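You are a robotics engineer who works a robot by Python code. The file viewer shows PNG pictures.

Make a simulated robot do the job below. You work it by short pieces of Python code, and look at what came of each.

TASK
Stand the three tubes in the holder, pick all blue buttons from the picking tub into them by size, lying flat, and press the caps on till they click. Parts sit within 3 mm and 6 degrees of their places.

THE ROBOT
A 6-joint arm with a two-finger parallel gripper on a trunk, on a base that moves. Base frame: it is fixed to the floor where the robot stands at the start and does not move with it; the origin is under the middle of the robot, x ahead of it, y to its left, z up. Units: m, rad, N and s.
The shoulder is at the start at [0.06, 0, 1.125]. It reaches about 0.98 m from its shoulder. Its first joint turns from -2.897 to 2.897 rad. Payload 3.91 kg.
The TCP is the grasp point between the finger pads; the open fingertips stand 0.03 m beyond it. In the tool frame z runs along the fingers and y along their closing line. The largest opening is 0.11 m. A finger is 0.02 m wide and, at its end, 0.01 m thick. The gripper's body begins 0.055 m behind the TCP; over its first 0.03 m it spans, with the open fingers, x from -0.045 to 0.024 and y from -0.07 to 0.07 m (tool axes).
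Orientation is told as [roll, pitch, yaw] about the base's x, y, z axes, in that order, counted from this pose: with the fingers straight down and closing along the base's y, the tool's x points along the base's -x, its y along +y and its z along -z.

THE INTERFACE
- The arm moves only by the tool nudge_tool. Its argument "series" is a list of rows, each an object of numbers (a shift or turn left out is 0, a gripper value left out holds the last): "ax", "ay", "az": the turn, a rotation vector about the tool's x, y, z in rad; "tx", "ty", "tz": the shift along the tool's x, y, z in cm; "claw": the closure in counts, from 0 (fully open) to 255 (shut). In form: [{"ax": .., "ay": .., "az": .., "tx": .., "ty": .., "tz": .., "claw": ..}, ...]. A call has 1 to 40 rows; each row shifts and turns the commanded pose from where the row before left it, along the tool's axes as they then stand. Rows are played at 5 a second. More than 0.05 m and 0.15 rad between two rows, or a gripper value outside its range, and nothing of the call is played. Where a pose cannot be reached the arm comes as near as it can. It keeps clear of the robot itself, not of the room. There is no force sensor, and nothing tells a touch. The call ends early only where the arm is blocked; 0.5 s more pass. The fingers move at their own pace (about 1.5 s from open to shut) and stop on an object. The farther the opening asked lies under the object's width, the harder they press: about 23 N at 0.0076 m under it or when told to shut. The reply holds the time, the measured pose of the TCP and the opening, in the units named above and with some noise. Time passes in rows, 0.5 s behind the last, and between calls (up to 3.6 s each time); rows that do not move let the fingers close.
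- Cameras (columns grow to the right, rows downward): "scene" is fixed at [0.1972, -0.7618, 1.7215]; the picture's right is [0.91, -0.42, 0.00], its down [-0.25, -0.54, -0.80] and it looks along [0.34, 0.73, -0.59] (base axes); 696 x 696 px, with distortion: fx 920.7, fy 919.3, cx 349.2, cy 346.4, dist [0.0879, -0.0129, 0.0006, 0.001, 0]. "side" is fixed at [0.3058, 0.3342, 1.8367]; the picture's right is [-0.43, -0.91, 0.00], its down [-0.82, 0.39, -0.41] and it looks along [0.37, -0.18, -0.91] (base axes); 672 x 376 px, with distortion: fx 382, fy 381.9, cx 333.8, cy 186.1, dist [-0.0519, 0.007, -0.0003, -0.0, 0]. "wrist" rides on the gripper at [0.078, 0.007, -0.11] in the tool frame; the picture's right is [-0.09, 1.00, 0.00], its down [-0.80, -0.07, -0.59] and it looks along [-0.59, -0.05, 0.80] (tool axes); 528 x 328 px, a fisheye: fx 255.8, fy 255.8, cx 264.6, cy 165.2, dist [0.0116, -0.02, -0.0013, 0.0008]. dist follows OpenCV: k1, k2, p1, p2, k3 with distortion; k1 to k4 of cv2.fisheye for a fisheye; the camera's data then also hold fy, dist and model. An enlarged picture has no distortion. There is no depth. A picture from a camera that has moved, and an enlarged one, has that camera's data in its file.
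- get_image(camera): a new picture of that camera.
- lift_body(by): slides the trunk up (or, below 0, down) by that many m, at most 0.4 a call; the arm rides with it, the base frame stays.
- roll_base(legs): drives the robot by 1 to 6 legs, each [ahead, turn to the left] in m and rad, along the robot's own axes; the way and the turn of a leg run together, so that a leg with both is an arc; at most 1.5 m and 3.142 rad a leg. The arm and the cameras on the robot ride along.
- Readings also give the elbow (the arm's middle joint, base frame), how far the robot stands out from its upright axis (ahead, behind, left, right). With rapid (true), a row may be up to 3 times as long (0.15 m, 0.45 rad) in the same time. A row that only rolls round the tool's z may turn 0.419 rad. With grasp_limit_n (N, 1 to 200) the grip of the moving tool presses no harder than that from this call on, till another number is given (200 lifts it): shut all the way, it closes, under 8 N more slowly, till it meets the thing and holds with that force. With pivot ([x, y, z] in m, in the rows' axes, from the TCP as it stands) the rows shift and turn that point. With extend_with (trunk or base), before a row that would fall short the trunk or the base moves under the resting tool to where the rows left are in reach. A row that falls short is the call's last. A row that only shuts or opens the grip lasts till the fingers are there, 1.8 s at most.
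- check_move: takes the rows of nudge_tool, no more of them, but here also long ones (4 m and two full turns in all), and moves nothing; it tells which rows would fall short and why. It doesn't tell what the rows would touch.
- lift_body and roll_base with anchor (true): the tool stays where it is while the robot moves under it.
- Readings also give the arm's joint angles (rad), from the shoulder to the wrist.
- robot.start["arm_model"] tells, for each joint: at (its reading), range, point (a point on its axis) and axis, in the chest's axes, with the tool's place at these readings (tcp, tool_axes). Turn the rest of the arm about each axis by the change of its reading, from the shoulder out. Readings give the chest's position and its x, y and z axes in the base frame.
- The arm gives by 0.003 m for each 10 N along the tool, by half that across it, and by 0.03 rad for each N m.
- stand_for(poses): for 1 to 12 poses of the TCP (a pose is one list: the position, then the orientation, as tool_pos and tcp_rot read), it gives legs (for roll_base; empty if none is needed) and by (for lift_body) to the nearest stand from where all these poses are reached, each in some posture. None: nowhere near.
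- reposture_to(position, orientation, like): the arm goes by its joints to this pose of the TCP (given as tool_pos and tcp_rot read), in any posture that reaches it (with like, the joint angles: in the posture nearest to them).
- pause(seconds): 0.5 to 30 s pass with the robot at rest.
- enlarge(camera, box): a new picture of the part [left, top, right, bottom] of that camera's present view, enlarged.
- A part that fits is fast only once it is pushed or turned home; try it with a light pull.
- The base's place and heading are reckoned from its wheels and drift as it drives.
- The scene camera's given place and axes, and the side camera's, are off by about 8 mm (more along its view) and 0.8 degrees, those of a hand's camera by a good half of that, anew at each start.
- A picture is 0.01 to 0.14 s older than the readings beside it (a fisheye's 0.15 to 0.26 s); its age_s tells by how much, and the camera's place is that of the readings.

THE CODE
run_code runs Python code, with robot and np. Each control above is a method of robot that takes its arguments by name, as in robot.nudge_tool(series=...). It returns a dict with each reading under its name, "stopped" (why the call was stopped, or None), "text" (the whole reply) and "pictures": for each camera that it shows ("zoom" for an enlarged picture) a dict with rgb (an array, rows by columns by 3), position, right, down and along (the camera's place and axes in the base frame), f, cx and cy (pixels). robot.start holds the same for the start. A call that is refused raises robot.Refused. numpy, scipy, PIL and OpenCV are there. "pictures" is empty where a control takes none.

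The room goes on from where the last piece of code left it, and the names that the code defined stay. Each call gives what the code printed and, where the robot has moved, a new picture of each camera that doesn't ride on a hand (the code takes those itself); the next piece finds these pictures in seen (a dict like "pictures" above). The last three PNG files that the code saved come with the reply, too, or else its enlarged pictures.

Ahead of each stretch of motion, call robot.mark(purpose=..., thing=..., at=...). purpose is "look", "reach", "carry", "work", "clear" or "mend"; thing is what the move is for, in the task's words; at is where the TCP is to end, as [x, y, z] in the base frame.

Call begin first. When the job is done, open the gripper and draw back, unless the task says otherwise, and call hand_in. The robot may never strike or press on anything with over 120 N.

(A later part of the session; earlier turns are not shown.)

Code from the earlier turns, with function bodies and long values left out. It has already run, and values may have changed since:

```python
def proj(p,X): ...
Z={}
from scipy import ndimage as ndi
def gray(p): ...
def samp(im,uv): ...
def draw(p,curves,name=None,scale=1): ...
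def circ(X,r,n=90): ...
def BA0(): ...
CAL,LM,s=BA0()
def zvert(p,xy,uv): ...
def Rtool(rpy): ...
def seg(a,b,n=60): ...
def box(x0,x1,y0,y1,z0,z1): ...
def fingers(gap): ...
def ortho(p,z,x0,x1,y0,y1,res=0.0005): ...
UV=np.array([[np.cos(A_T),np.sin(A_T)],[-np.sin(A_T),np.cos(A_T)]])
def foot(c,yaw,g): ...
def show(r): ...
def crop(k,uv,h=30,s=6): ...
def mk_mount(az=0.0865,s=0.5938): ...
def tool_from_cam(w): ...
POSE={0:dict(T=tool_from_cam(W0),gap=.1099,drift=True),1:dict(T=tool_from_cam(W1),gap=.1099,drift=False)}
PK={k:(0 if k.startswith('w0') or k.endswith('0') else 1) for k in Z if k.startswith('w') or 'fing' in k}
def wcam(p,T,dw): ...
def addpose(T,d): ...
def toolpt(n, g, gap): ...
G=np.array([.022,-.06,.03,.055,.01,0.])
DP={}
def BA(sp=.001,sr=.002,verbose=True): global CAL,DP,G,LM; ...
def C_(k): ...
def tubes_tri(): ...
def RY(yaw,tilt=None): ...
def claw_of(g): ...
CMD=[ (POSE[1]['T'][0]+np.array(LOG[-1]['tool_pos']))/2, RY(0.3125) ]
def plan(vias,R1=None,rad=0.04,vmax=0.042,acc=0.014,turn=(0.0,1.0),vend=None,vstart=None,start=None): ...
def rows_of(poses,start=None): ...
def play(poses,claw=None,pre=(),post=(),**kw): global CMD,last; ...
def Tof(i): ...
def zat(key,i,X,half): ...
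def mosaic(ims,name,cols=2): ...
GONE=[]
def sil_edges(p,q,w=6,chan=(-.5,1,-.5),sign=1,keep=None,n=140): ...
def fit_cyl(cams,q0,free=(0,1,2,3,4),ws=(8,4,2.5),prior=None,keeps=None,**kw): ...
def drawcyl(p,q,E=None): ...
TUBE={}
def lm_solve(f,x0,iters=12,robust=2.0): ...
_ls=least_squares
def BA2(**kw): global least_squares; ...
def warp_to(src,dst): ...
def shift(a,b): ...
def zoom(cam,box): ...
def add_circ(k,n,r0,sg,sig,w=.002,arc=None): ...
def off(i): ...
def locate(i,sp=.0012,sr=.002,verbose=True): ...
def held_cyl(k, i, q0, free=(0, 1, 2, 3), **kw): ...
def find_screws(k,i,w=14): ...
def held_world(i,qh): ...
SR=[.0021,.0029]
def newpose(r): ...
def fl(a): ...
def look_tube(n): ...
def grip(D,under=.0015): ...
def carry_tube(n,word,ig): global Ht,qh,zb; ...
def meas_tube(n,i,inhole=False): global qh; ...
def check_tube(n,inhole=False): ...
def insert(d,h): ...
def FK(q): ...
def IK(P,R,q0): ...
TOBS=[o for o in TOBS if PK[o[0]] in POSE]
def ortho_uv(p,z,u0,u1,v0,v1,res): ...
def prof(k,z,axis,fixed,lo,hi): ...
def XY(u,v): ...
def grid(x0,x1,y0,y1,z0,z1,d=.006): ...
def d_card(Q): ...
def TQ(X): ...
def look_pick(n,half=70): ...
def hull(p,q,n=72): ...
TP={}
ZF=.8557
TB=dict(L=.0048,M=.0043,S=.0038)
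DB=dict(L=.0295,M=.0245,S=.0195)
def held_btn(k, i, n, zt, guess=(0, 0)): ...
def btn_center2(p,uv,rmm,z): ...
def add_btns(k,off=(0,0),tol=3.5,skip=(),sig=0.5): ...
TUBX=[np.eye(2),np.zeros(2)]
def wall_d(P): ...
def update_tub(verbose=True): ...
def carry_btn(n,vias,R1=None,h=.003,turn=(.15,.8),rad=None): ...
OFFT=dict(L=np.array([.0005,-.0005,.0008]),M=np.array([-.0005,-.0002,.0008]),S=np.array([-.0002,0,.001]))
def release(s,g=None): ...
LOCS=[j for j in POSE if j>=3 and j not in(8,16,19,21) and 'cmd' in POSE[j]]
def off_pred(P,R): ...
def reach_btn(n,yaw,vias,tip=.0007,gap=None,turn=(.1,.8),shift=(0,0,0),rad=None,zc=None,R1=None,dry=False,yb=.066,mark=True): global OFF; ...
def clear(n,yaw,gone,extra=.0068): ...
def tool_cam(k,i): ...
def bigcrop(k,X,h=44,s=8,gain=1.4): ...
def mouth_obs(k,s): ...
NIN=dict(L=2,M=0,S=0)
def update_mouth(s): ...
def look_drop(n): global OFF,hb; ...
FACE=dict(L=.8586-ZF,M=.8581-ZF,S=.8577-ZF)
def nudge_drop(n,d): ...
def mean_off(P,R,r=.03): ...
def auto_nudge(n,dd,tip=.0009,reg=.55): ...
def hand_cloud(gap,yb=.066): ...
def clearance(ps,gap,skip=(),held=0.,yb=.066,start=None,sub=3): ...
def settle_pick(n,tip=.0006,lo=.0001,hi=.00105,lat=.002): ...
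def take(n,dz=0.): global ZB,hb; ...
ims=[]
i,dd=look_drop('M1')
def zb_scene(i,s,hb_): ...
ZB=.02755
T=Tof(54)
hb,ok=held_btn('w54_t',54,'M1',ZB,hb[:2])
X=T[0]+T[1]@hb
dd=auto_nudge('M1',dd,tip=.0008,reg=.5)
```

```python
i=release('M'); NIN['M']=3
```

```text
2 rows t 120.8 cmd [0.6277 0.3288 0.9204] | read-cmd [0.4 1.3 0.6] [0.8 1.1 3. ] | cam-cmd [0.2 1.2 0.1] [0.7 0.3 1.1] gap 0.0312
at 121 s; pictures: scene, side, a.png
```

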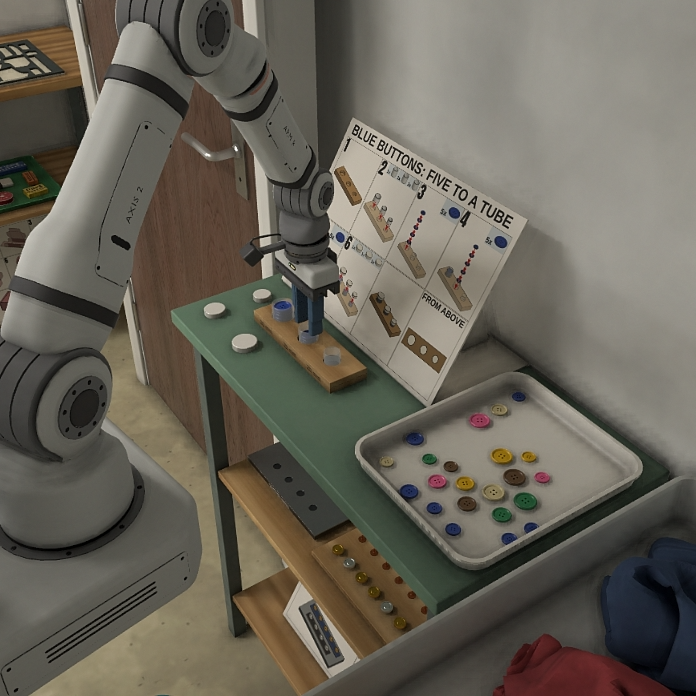

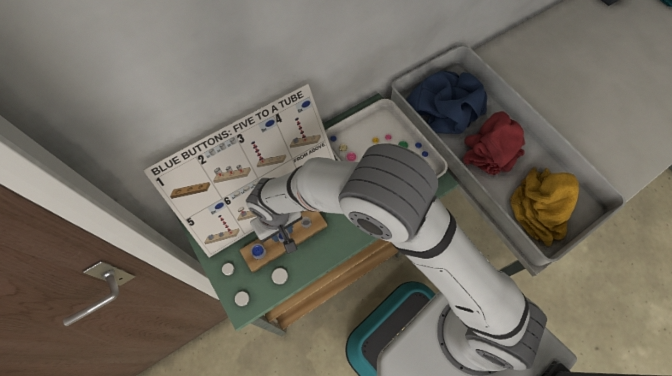

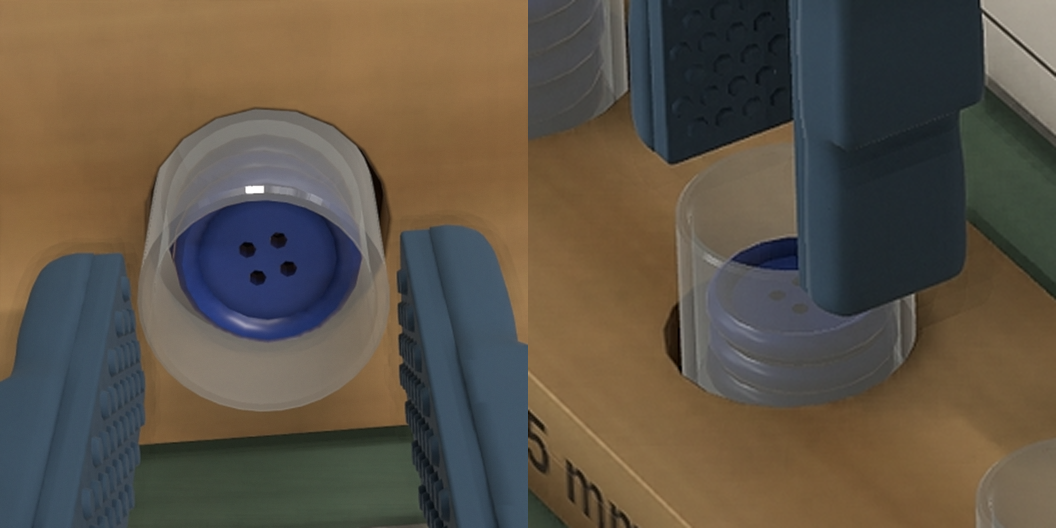

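```python
def take(n,dz=0.):
    global ZB,hb
    s=n[0]; c2=claw_of(DB[s]-.0017); c0=claw_of(last['finger_gap']); two=c2-8-c0>=7.5; j=max(POSE)
    if dz: r=play([(CMD[0]+[0,0,dz],CMD[1].copy())],post=[dict(claw=c2-8) if two else dict(tx=0.),dict(claw=c2),dict(tx=0.)])
    else: r=play([],post=([dict(claw=c2-8)] if two else [])+[dict(claw=c2)])
    assert -.0012<r['finger_gap']-DB[s]<.0009,r['finger_gap']
    i=newpose(r); DP[i]=DP[j].copy(); POSE[i]['T']=(POSE[j]['T'][0]+[0,0,dz],POSE[j]['T'][1]); T=Tof(i); GONE.append(n)
    k='w%d_b'%i; zat(k,i,LM[n],48)
    if dz:
        zat('w%d_a'%i,i,T[0]+T[1]@[.055,0,.04],85); zat('sc_g%d'%i,i,T[0],62); TOBS.extend(find_screws('sc_g%d'%i,i)); add_btns('w%d_a'%i,sig=.6); locate(i); T=Tof(i)
    X=T[1].T@(LM[n]-T[0]); ZB=max(X[2],.03-FACE[s]); hb,ok=held_btn(k,i,n,ZB,(X[0],0)); hb[1]=.0001
    if not ok: hb[0]=X[0]
    print('held',(hb*1000).round(2),ok,'tip above floor',round((T[0][2]-.03-ZF)*1000,2))
i=reach_btn('M5',0.15,[],tip=.0006)
TP['M'][:2]=update_mouth('M')
```

```text
15 {'reach': -0.0, 'roll': 1, 'card': 61.5, 'wall': 211.0, 'arm-card': 139.9, 'tub': 11.5, 'btn': 4.6} OFF [-0.7  0.1  1.2]
17 rows t 124.3 cmd [ 0.6213 -0.0199  0.8851] | read-cmd [-0.1 -0.3 -2.3] [ 1.1 -0.8  1. ] | cam-cmd [-0.5  0.3  0.3] [-0.9 -1.1  1.1] gap 0.0309 
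locate 57 2 4 d [-0.3  1.1 -0.5  0.5 -3.  -1. ] sd [0.13 0.09 0.21 1.57 1.07 1.53] max res 0.8 true-cmd [-1.04  1.14  0.73]
M5 in tool [-0.03 -1.12 27.7 ] tip above ZF 0.13
mouth M moved [-0.01 -0.07] 0.26
at 124 s; pictures: scene, side, a.png, b.png
```

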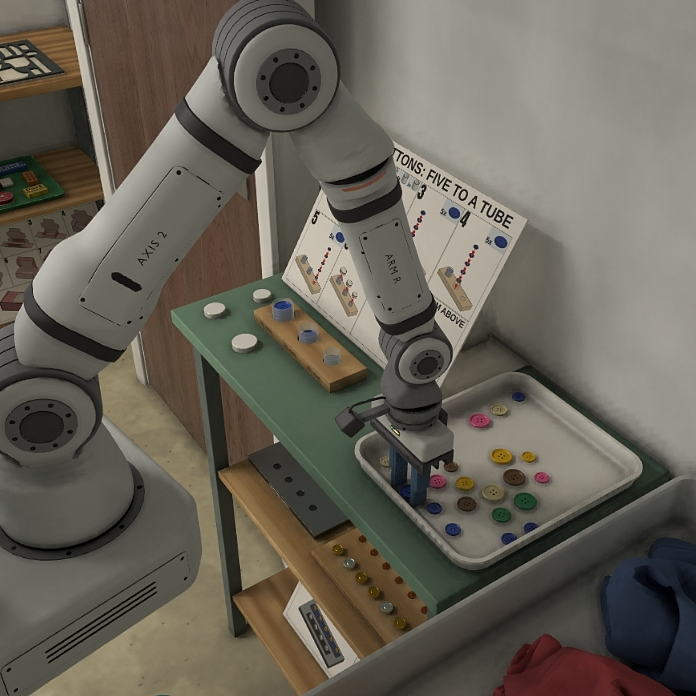

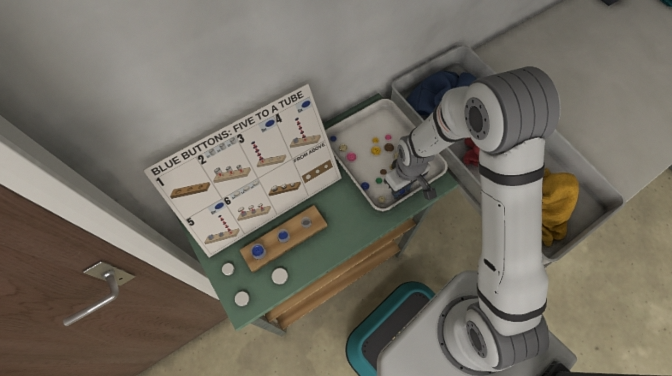

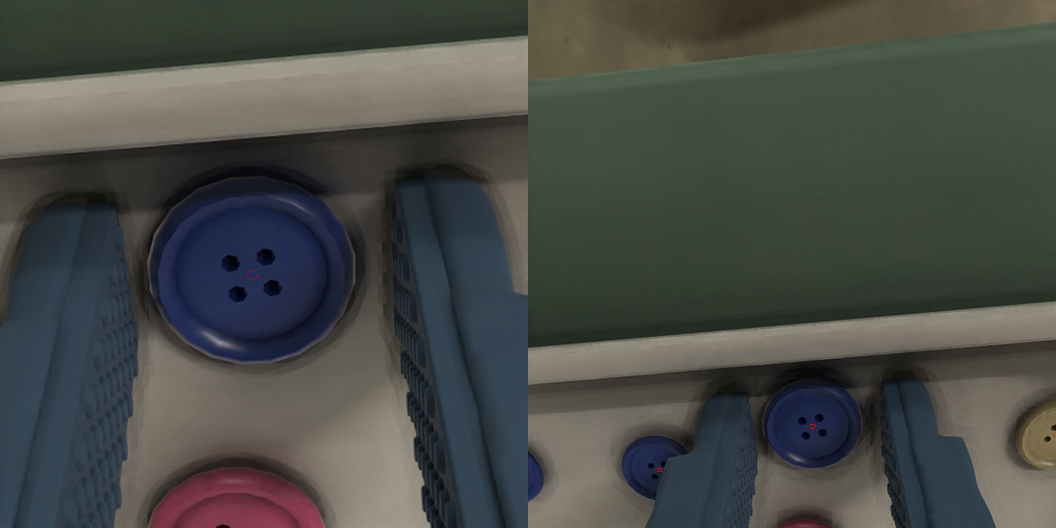

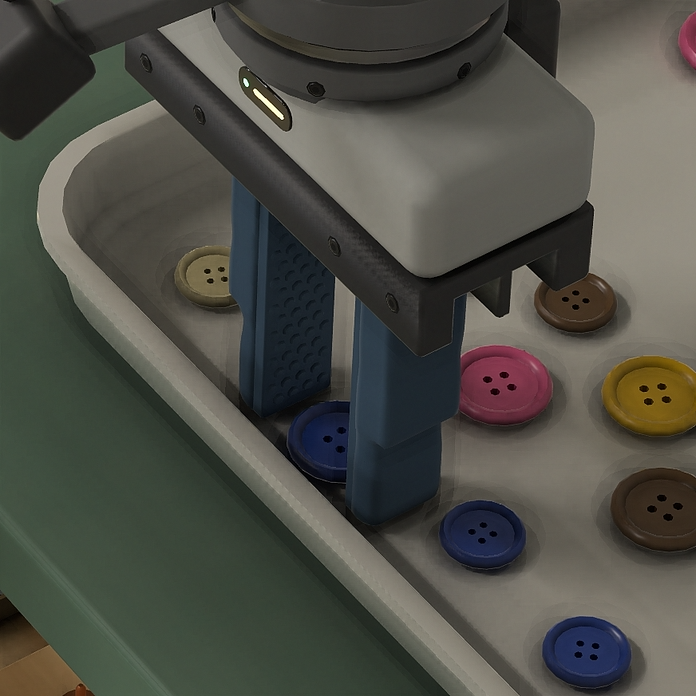

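```python
take('M5',dz=.0004)
OFFT['M']=mean_off(TP['M'],CMD[1]); print(OFFT['M']*1000)
r=carry_btn('M5',[],h=.002); update_tub(); i,dd=look_drop('M5'); LOCS.append(i)
```

```text
4 rows t 125.4 cmd [ 0.6213 -0.0199  0.8855] | read-cmd [-0.4 -0.9 -1.2] [ 1.1 -0.8  1. ] | cam-cmd [-1.   0.1  0.1] [ 0.4  0.6 -2.4] gap 0.0241 
locate 58 1 4 d [-1.   0.4 -0.8  0.4 -1.2 -0.6] sd [0.15 0.13 0.21 1.59 1.37 1.5 ] max res 0.6 true-cmd [-1.69  0.4   0.4 ]
held [-0.84  0.1  27.77] False tip above floor 0.2
[-0.77069406  0.52332509  0.63125722]
14 {'reach': -0.0, 'roll': 1, 'card': 61.7, 'wall': 212.0, 'arm-card': 140.0, 'tubes': 28.0, 'tub': 10.0, 'btn': 7.9}
16 rows t 128.8 cmd [0.6267 0.3288 0.9216] | read-cmd [ 0.3  2.2 -1.2] [ 1.1 -0.8  1. ] | cam-cmd [ 0.2  1.7 -1.2] [ 0.5 -0.5 -0.6] gap 0.0241 
tub shift [-0.37  0.23 -0.63] seen 21 moved {} unseen []
w59_capM capM [-0.51 -0.41  0.  ] D 35.06 0.145
w59_capS capS [-0.09 -0.38  0.  ] D 30.25 0.096
mouth in wrist [-0.05 -1.03  0.  ] 0.02
locate 59 3 4 d [ 1.   1.6 -1.2 -0.1 -0.2  0. ] sd [0.1  0.14 0.15 1.07 1.19 1.19] max res 0.5 true-cmd [ 0.21  2.09 -0.55]
held [-0.54  0.06 27.77] True button - mouth [0.72 1.5 ] tip over rim 0.82 bottom over rim 0.65
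at 129 s; pictures: scene, side, a.png
```

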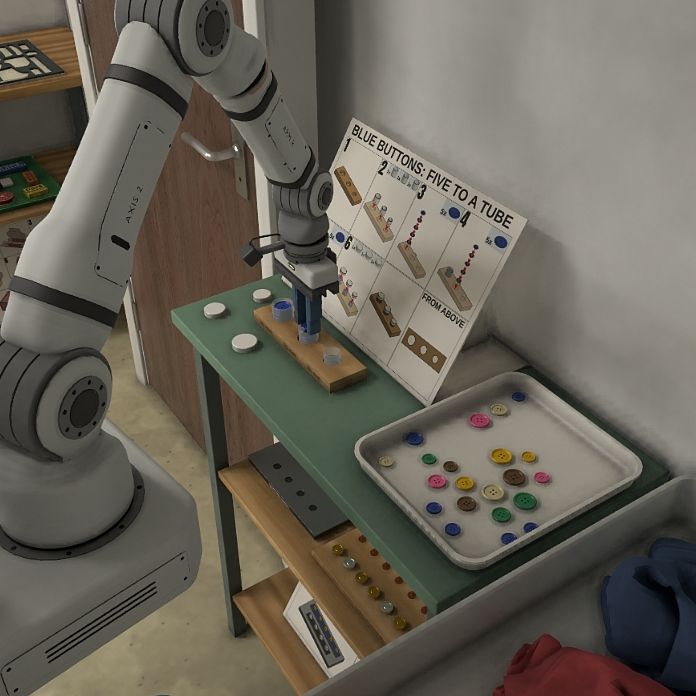

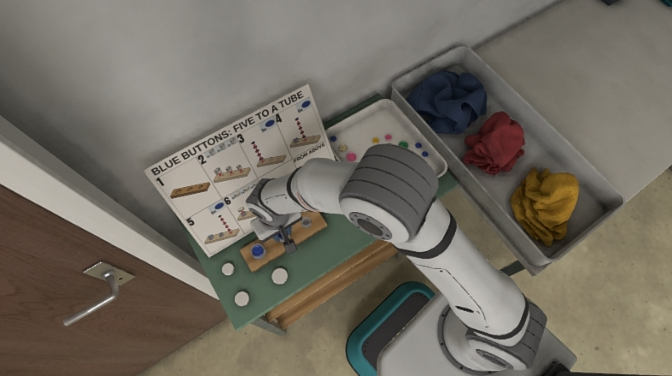

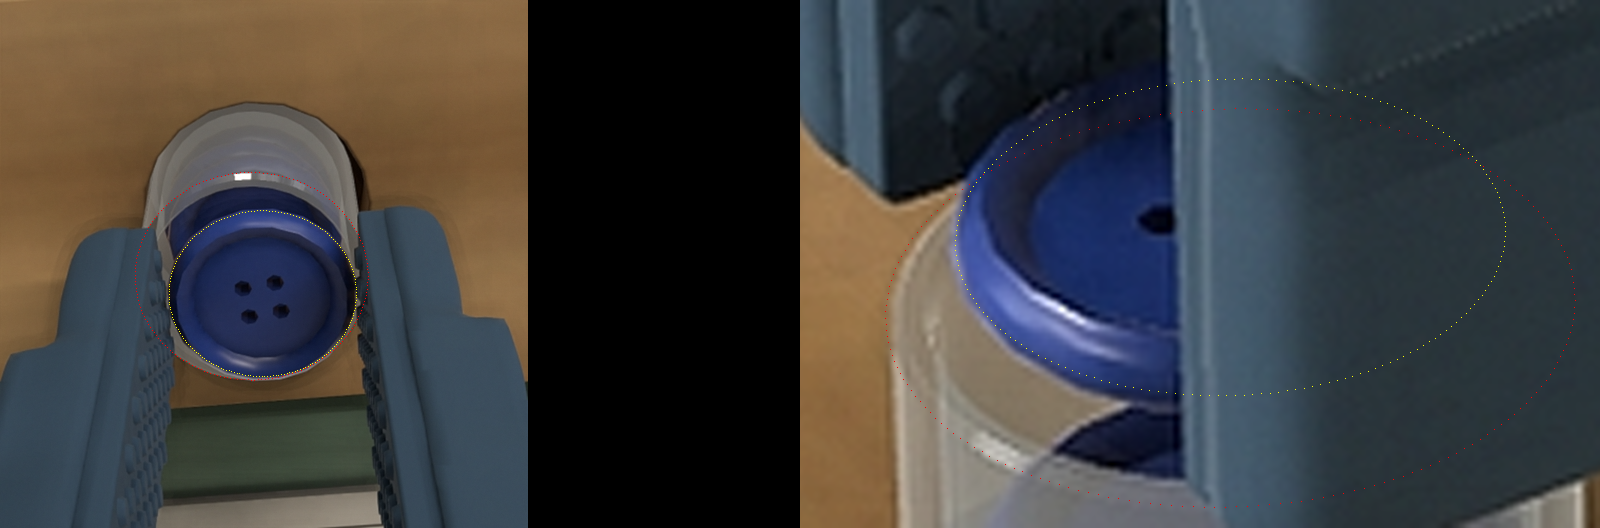

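```python
dd=auto_nudge('M5',dd,tip=.0013,reg=.4)
```

```text
nudge [-0.37 -0.95  0.06]
4 rows t 129.7 cmd [0.6263 0.3278 0.9217] | read-cmd [ 0.8 -0.2 -2.1] [ 1.1 -0.8  1. ] | cam-cmd [-0.2 -0.6 -2. ] [-0.4 -0.2 -1.3] gap 0.0241 
w60_capM capM [-0.35 -0.28  0.  ] D 34.77 0.15
w60_capS capS [-0.1  -0.33  0.  ] D 30.15 0.079
mouth in wrist [-0.08 -0.65  0.  ] 0.018
locate 60 3 4 d [ 0.7  0.7 -1.3  0.3 -0.4  0.1] sd [0.1  0.14 0.15 1.06 1.2  1.19] max res 0.3 true-cmd [-0.1   1.18 -0.69]
held [-0.55  0.07 27.77] True button - mouth [ 0.05 -0.35] tip over rim 0.74 bottom over rim 0.57
at 130 s; pictures: scene, side, a.png
```

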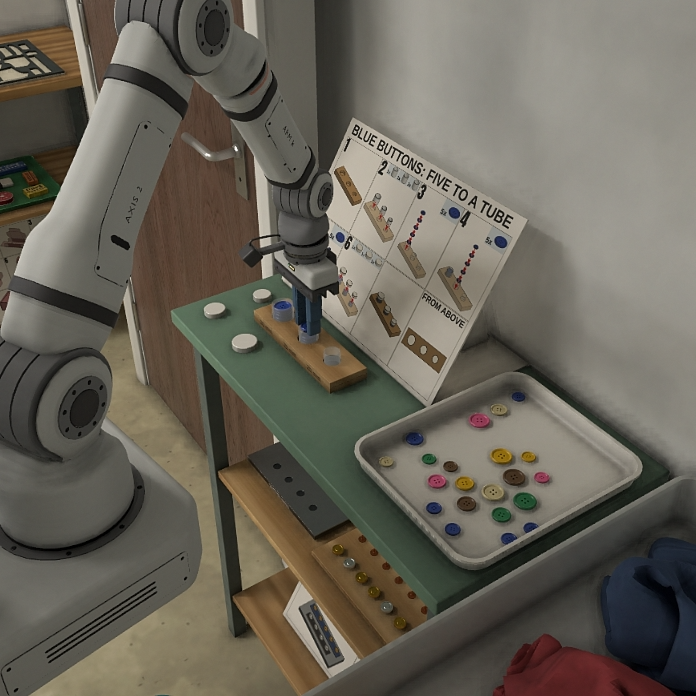

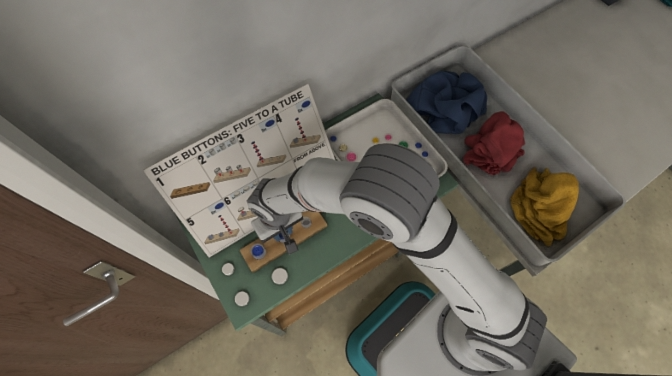

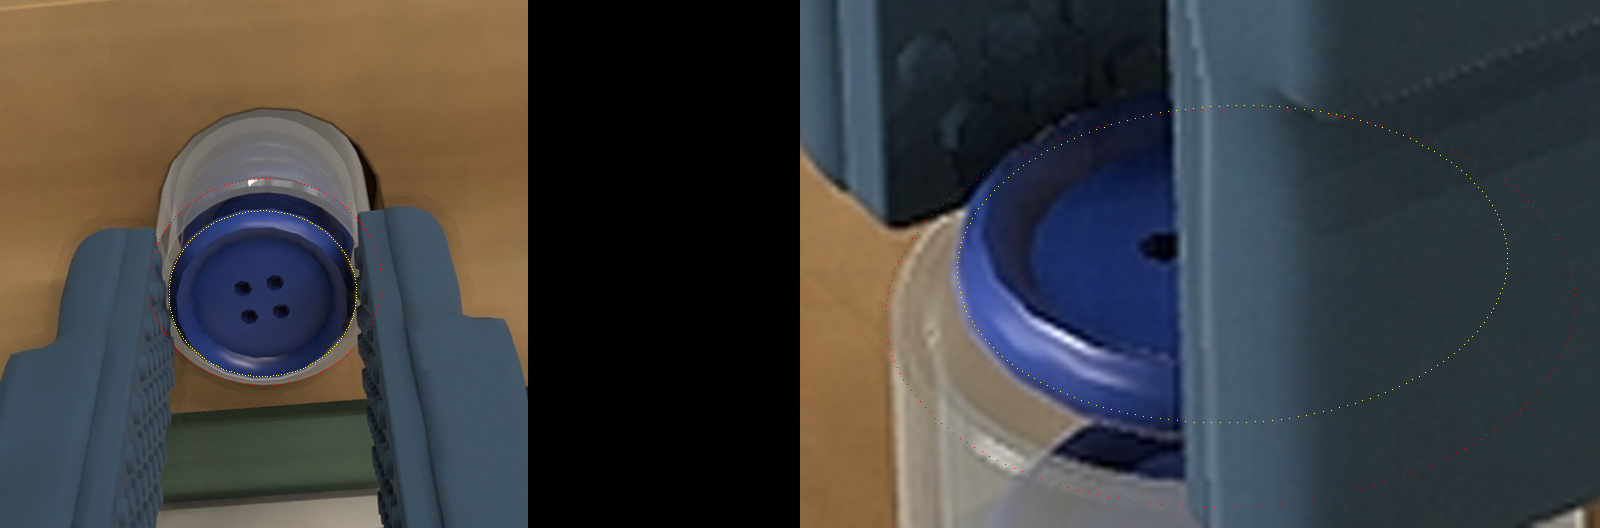

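```python
i=release('M'); NIN['M']=4
for y in (90,95,99,104): print(y,end=' '); reach_btn('M4',np.radians(y),[],dry=True,turn=(.08,.8),tip=.0007)
```

```text
2 rows t 130.5 cmd [0.6263 0.3278 0.9217] | read-cmd [ 0.9 -0.1 -2.4] [ 1.1 -0.8  1. ] | cam-cmd [-0.2 -0.6 -2.3] [-0.7  0.  -1.3] gap 0.0317 
90 17 {'reach': -0.0, 'roll': 1, 'card': 26.9, 'wall': 171.7, 'arm-card': 119.3, 'tub': 1.9, 'btn': 22.5} OFF [-0.3  0.4  0.7]
95 18 {'reach': -0.0, 'roll': 1, 'card': 28.7, 'wall': 172.0, 'arm-card': 119.3, 'tub': 4.1, 'btn': 22.5} OFF [-0.3  0.4  0.7]
99 18 {'reach': -0.0, 'roll': 1, 'card': 31.2, 'wall': 172.2, 'arm-card': 119.3, 'tub': 5.5, 'btn': 22.8} OFF [-0.3  0.4  0.6]
104 19 {'reach': -0.0, 'roll': 1, 'card': 34.0, 'wall': 172.4, 'arm-card': 119.3, 'tub': 3.2, 'btn': 21.8} OFF [-0.3  0.4  0.6]
at 131 s; pictures: scene, side, a.png
```

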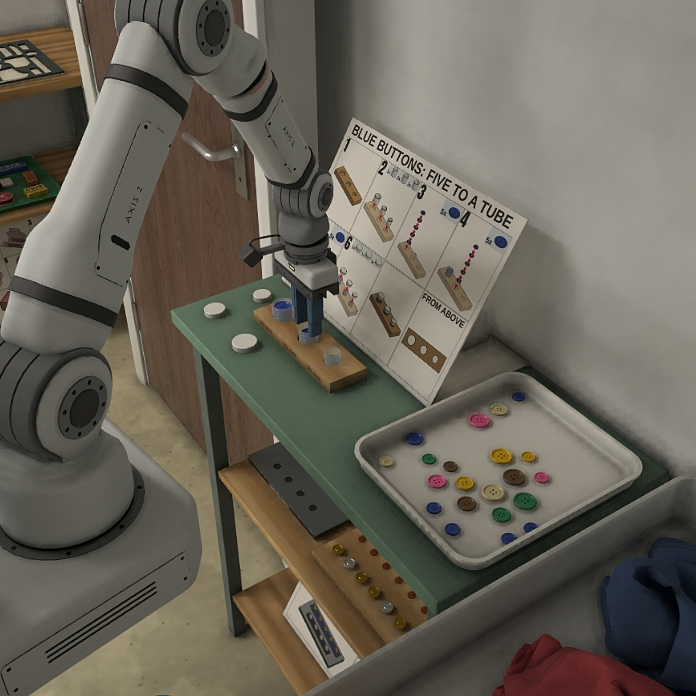

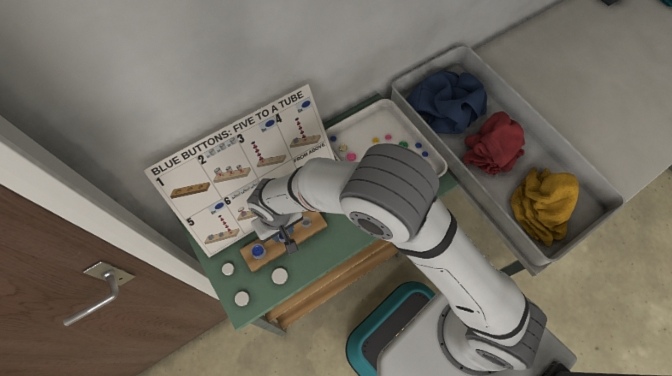

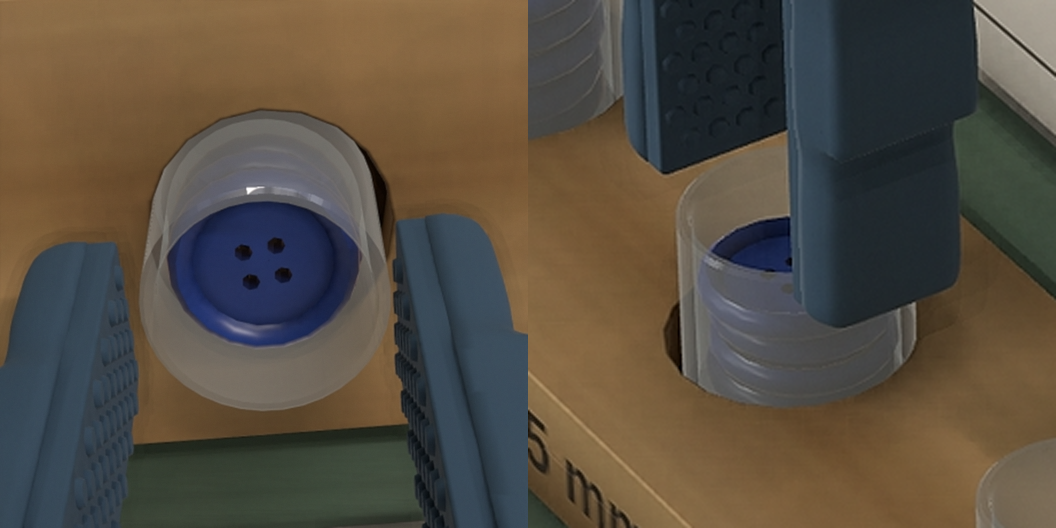

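```python
i=reach_btn('M4',np.radians(98.6),[],turn=(.08,.8),tip=.0008,shift=np.r_[XY(0,-.002),0])
TP['M'][:2]=update_mouth('M'); TP['S'][:2]=update_mouth('S')
```

```text
18 {'reach': -0.0, 'roll': 1, 'card': 31.0, 'wall': 172.1, 'arm-card': 119.8, 'tub': 7.7, 'btn': 21.5} OFF [-0.3  0.4  0.6]
20 rows t 134.6 cmd [0.675  0.0635 0.8859] | read-cmd [-1.4  2.7 -1.6] [-4.  -0.6 -0.9] | cam-cmd [-1.5  2.1 -1.5] [-2.7 -0.5 -2. ] gap 0.0317 
locate 62 4 1 d [-1.   1.5 -0.8  0.7 -9.7  0.5] sd [0.09 0.11 0.22 1.73 2.45 1.4 ] max res 5.2 true-cmd [-1.36  1.99 -0.14]
M4 in tool [-0.43 -0.54 27.59] tip above ZF 0.02
mouth M moved [-0.13 -0.58] 0.25
mouth S moved [0.03 0.12] 0.25
at 135 s; pictures: scene, side, a.png, b.png
```

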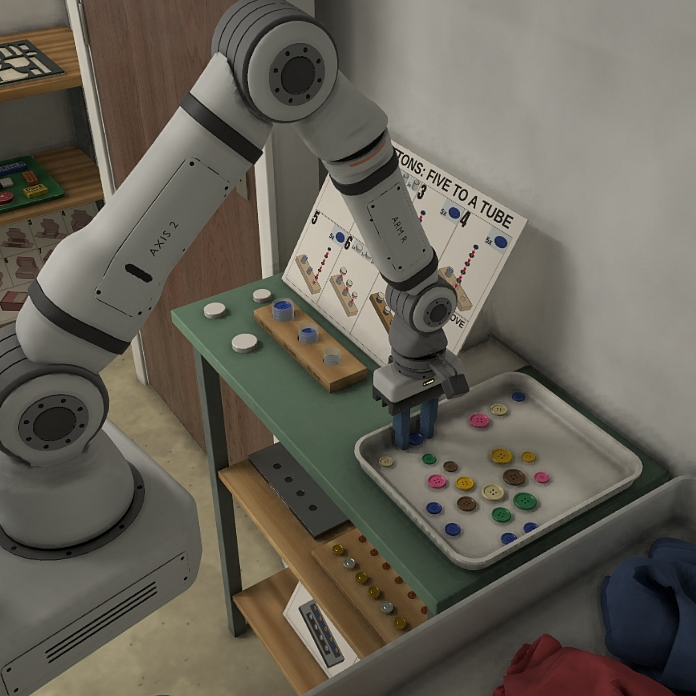

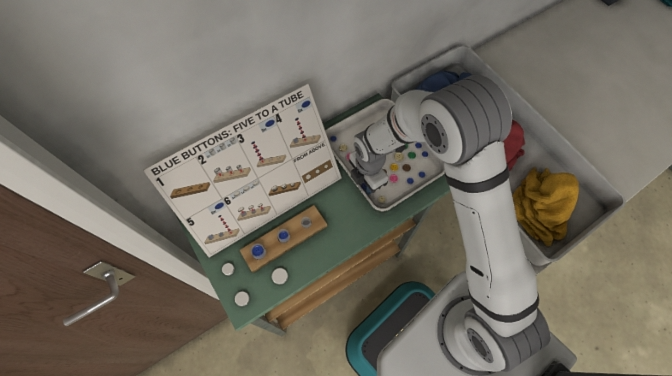

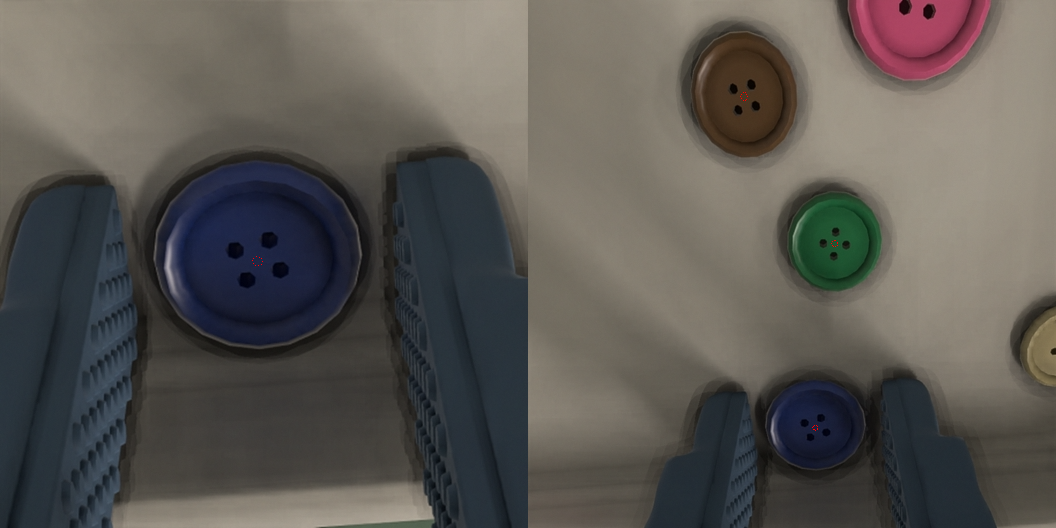

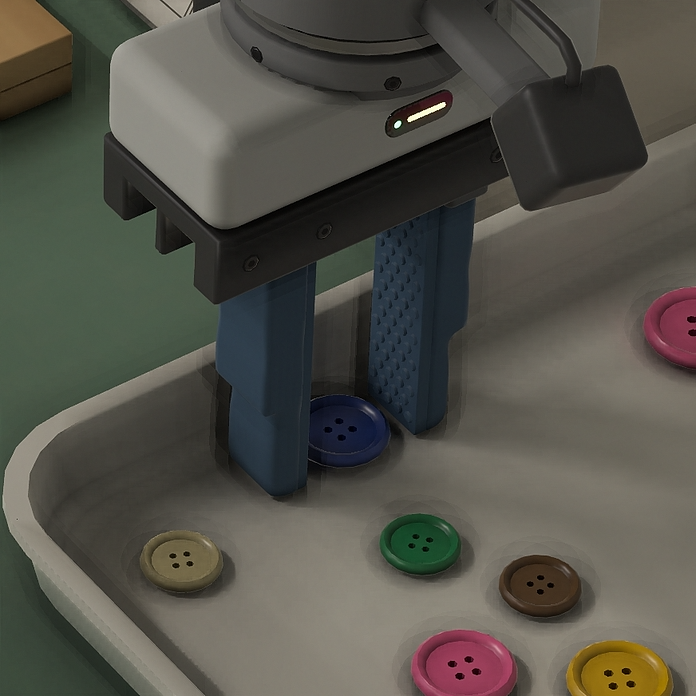

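```python
TOBS=[o for o in TOBS if o[0]!='sc_g62']+[('sc_g62','s3',np.array([251.3,263.]),1.),('sc_g62','s2',np.array([323.5,231.]),1.)]
locate(62); T=Tof(62); print('in tool',T[1].T@(LM['M4']-T[0])*1000,(T[0][2]-.03-ZF)*1000)
a=zoom('scene',[250,285,375,410]); print('holder shift px',[shift(a['rgb'][y0:y1,x0:x1],Z['sc_hold']['rgb'][y0:y1,x0:x1]) for x0,x1,y0,y1 in((10,110,120,230),(400,520,500,620),(180,260,310,410))])
zat('sc_m',62,LM['hM']+[0,0,.01],58); zat('sd_m',62,LM['hM']+[0,0,.01],56); PK.pop('sc_m'); PK.pop('sd_m')
cs=[circ(TP['M'],TUBE['M'][4],300),(circ(np.r_[TP['M'][:2],.871],TUBE['M'][4],300),(255,255,0)),(circ(LM['hM'],.0161,300),(0,255,0))]
q=C_('sd_m'); u,v=proj(q,LM['hM']+[0,0,.01])[0].astype(int)
mosaic([draw(bigcrop('sc_m',LM['hM']+[0,0,.01],90,4),cs)[:,360:1080],draw(bigcrop('sd_m',LM['hM']+[0,0,.01],60,6),cs)[:,360:1080]],'a.png'); print((TP['M']-LM['hM'])*1000)
```

```text
locate 62 4 2 d [-0.8  1.4 -0.4  0.7 -3.   0.5] sd [0.08 0.1  0.22 1.52 1.53 1.36] max res 1.1 true-cmd [-1.14  1.88  0.23]
in tool [-0.54053751 -0.52400674 27.95509678] 0.3882393642442583
holder shift px [array([ 0.1 , -0.12], dtype=float32), array([ 0.04, -0.05], dtype=float32), array([-0.02, -0.05], dtype=float32)]
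[ 0.96275007 -0.84287408 19.26641435]
at 135 s; pictures: a.png
```

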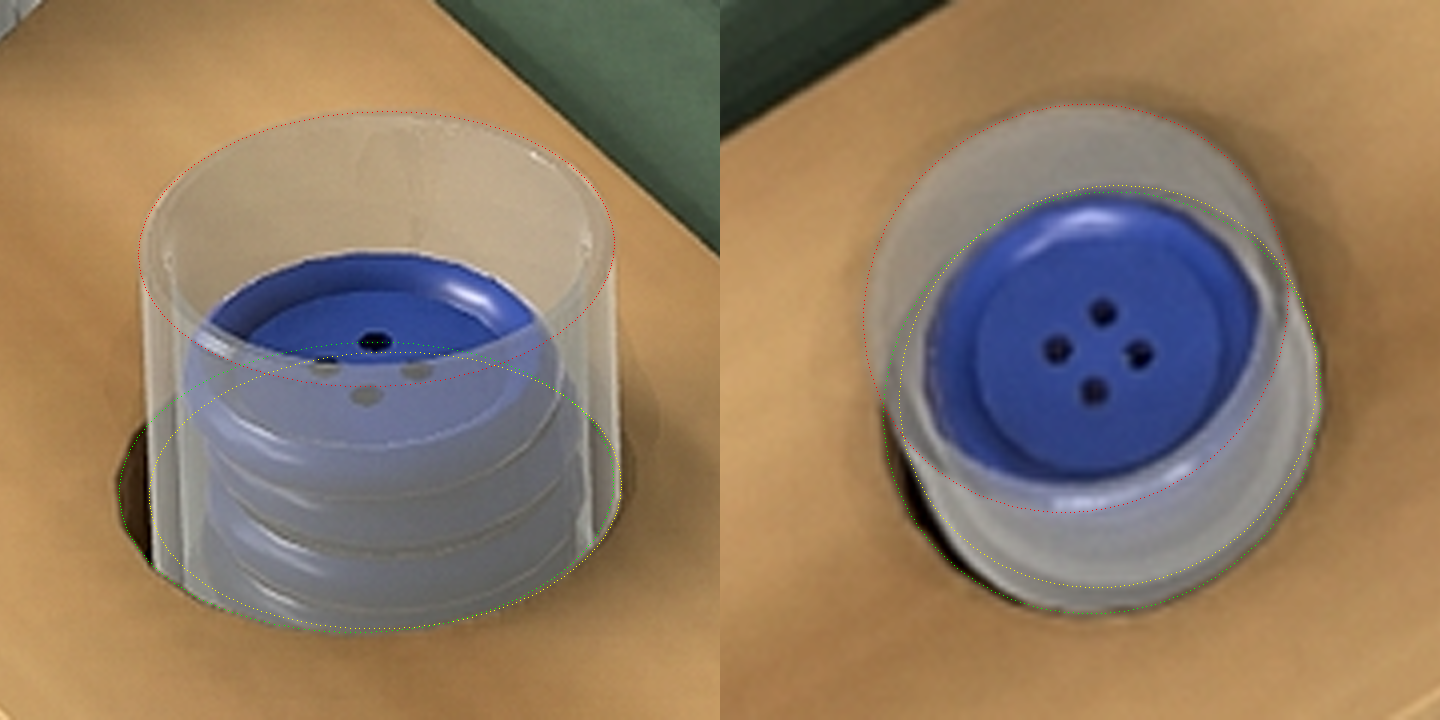

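```python
take('M4')
R1=RY(.15); OFFT['M']=mean_off(TP['M'],R1); print(OFFT['M']*1000)
r=carry_btn('M4',[],R1=R1,h=.0026,turn=(.2,.9)); update_tub(); i,dd=look_drop('M4'); LOCS.append(i)
```

```text
2 rows t 135.5 cmd [0.675  0.0635 0.8859] | read-cmd [-1.1  2.8 -1.8] [-4.  -0.6 -0.9] | cam-cmd [-1.2  2.2 -1.7] [-2.9 -0.3 -2. ] gap 0.0243 
held [-0.27  0.1  27.96] True tip above floor 0.39
[-0.60632455  0.74586139  0.38119218]
18 {'reach': -0.0, 'roll': 1, 'card': 32.1, 'wall': 171.7, 'arm-card': 120.9, 'tubes': 27.4, 'tub': 6.1, 'btn': 19.4}
20 rows t 139.6 cmd [0.627  0.328  0.9225] | read-cmd [ 0.8  0.2 -1.1] [ 4.1 -0.4  2. ] | cam-cmd [-1.9 -0.2 -0.2] [ 2.3 -2.6 -0.8] gap 0.0243 
tub shift [ 0.    0.   -0.01] seen 20 moved {} unseen []
w64_capM capM [ 0.13 -0.18  0.  ] D 34.72 0.13
w64_capS capS [-0.13 -0.3   0.  ] D 30.05 0.078
mouth in wrist [-0.16  0.31  0.  ] 0.02
locate 64 3 4 d [-0.2 -0.4  0.   1.  -0.7  0.1] sd [0.1  0.14 0.15 1.07 1.19 1.19] max res 0.4 true-cmd [-0.85  0.33  0.42]
held [-0.28  0.07 27.96] True button - mouth [-0.17 -0.33] tip over rim 2.64 bottom over rim 2.29
at 140 s; pictures: scene, side, a.png
```

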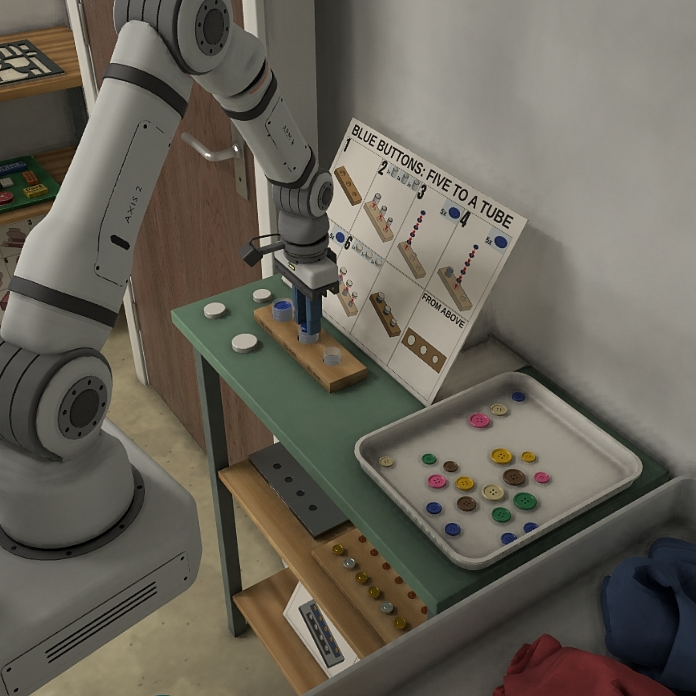

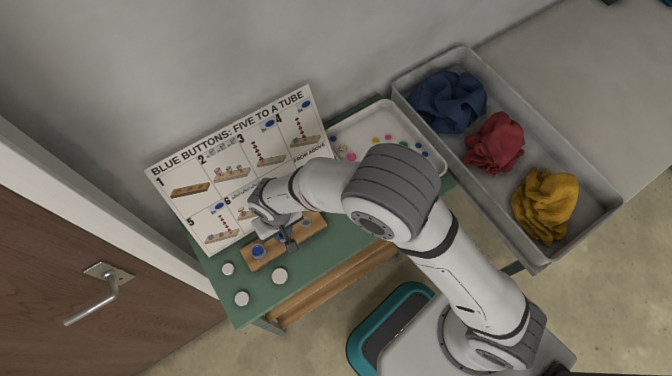

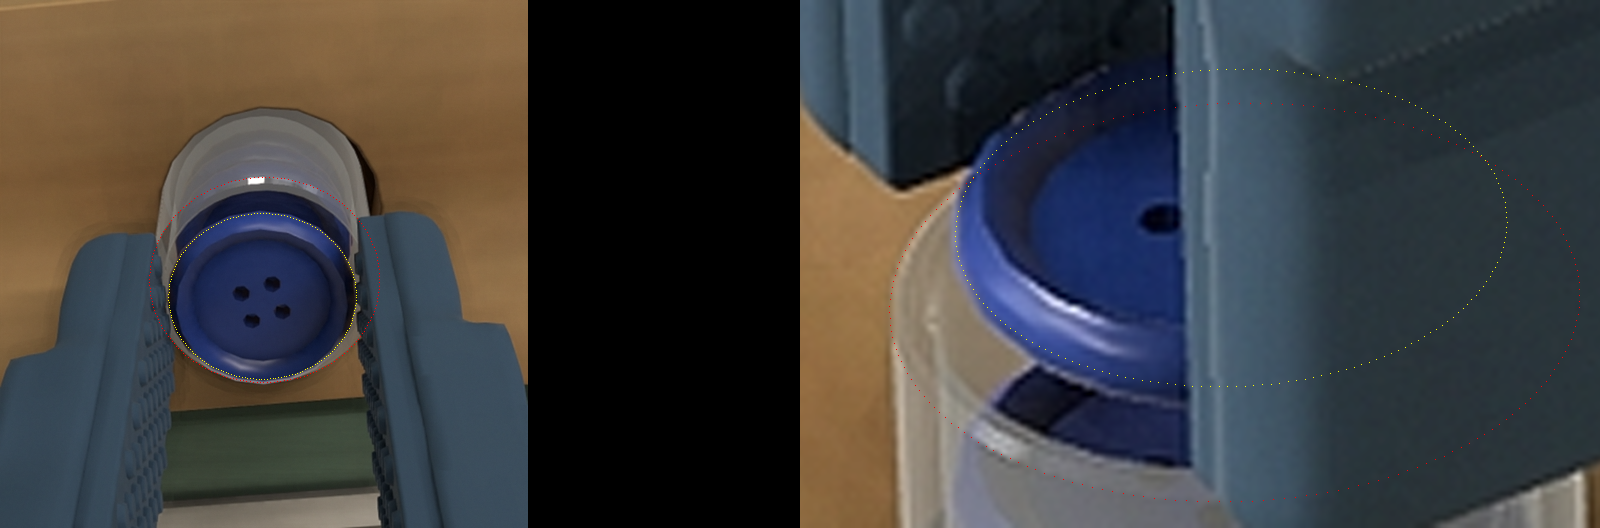

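```python
i=release('M',g=.030); NIN['M']=5
```

```text
2 rows t 140.4 cmd [0.627  0.328  0.9225] | read-cmd [ 0.9  0.2 -1.3] [ 4.1 -0.4  2. ] | cam-cmd [-1.9 -0.1 -0.3] [ 2.1 -2.4 -0.6] gap 0.0301
at 140 s; pictures: scene, side, a.png
```

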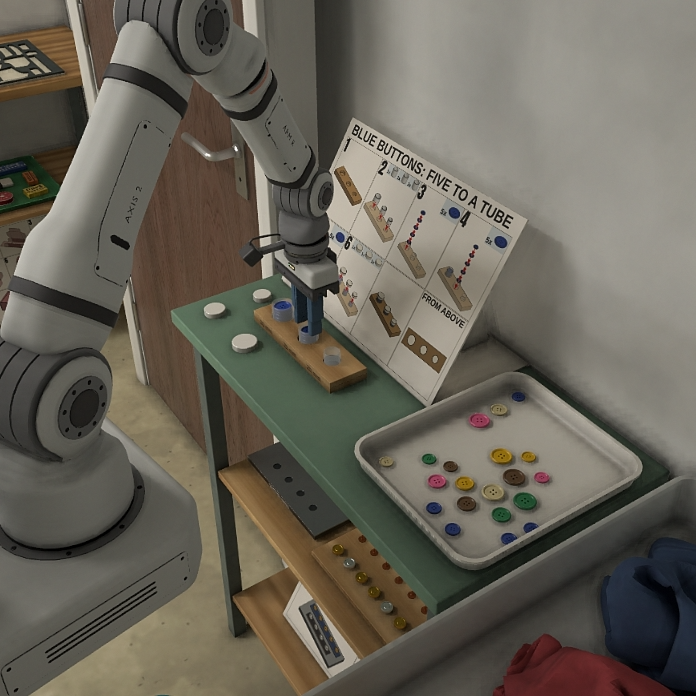

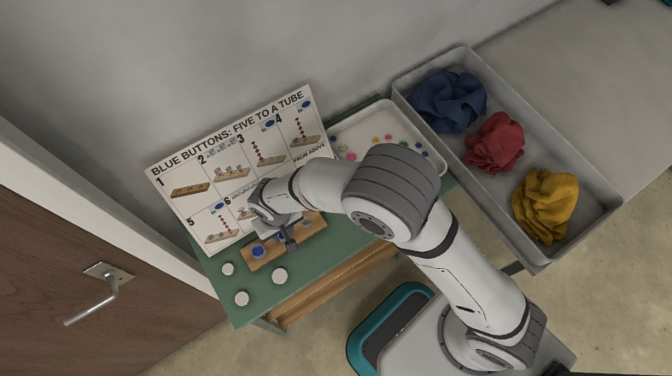

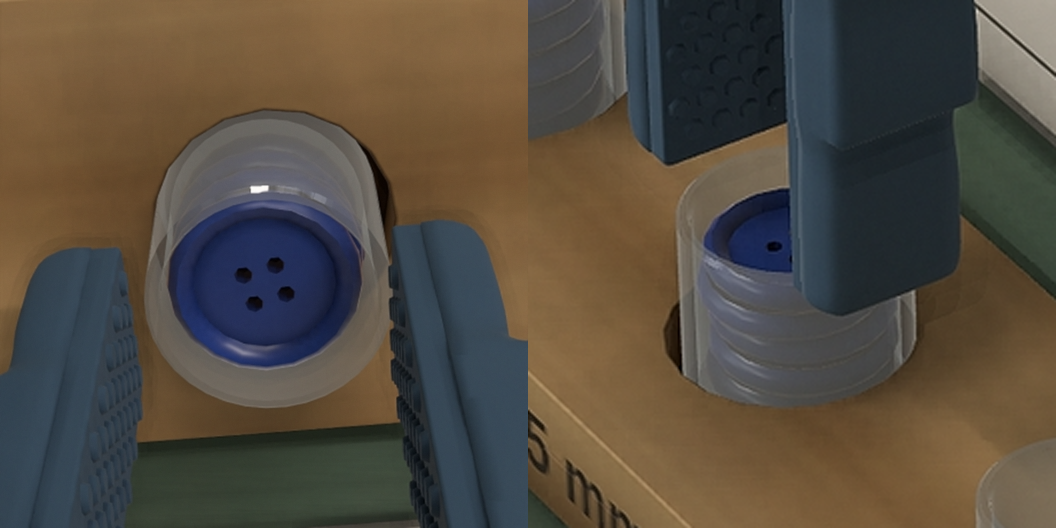

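```python
def find_screws(k,i,w=14):
    p=C_(k); T=Tof(i); im=ndi.gaussian_filter(gray(p),0.8); t=np.linspace(0,2*np.pi,32,endpoint=False); out=[]
    face=(T[1][:,0]@(p['position']-T[0]))/np.linalg.norm(p['position']-T[0])
    if face<0.1: return []
    turned=np.arctan2(-T[1][1,0],-T[1][0,0])>.9; rings=[]
    for n in (('s2','s3') if turned else ('s0','s1','s2','s3')):
        c=toolpt(n,G,0); f=lambda r: proj(p,(c+np.c_[0*t,r*np.cos(t),r*np.sin(t)])@T[1].T+T[0])
        uv=proj(p,T[0]+T[1]@c)[0]
        if 25<uv[0]<670 and 25<uv[1]<670: rings.append((n,uv,f(SR[0]),f(SR[1])))
    def sc(R,d): return sum((np.log(samp(im,b[None]+d[:,None])+5)-np.log(samp(im,a[None]+d[:,None])+5)).mean(1) for _,_,a,b in R)
    if not rings: return []
    g_=np.arange(-w,w+.1,1.); d=np.stack(np.meshgrid(g_,g_),-1).reshape(-1,2); d0=d[sc(rings,d).argmax()]
    g_=np.arange(-2,2.01,.2); d=np.stack(np.meshgrid(g_,g_),-1).reshape(-1,2)+d0
    for R in rings:
        s_=sc([R],d); j=s_.argmax()
        if s_[j]>0.07: out.append((k,R[0],R[1]+d[j],.7))
    return out
print([(o[1],o[2].round(1)) for o in find_screws('sc_g62',62)])
i=reach_btn('S5',0.15,[],tip=.0007,gap=DB['S']+.0068)
TP['M'][:2]=update_mouth('M'); TP['S'][:2]=update_mouth('S')
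```

```text
[('s2', array([324.2, 230.8])), ('s3', array([250.9, 262.8]))]
15 {'reach': -0.0, 'roll': 1, 'card': 63.6, 'wall': 212.1, 'arm-card': 141.9, 'tub': 21.2, 'btn': 6.8} OFF [-1.   0.2  1.1]
17 rows t 143.9 cmd [ 0.6368 -0.0586  0.8853] | read-cmd [-1.9  1.1 -0. ] [ 6.1 -0.1  2. ] | cam-cmd [-0.4  0.7 -1.3] [ 3.7 -1.8  1.4] gap 0.0265 
locate 66 3 4 d [-0.9  0.7 -0.3 -0.5 -0.3 -0.1] sd [0.12 0.08 0.21 1.53 0.97 1.45] max res 0.5 true-cmd [-1.92  0.91  0.77]
S5 in tool [-0.78 -0.97 28.35] tip above ZF 0.38
mouth M moved [0.02 0.02] 0.23
mouth S moved [0. 0.] 0.25
at 144 s; pictures: scene, side, a.png, b.png
```

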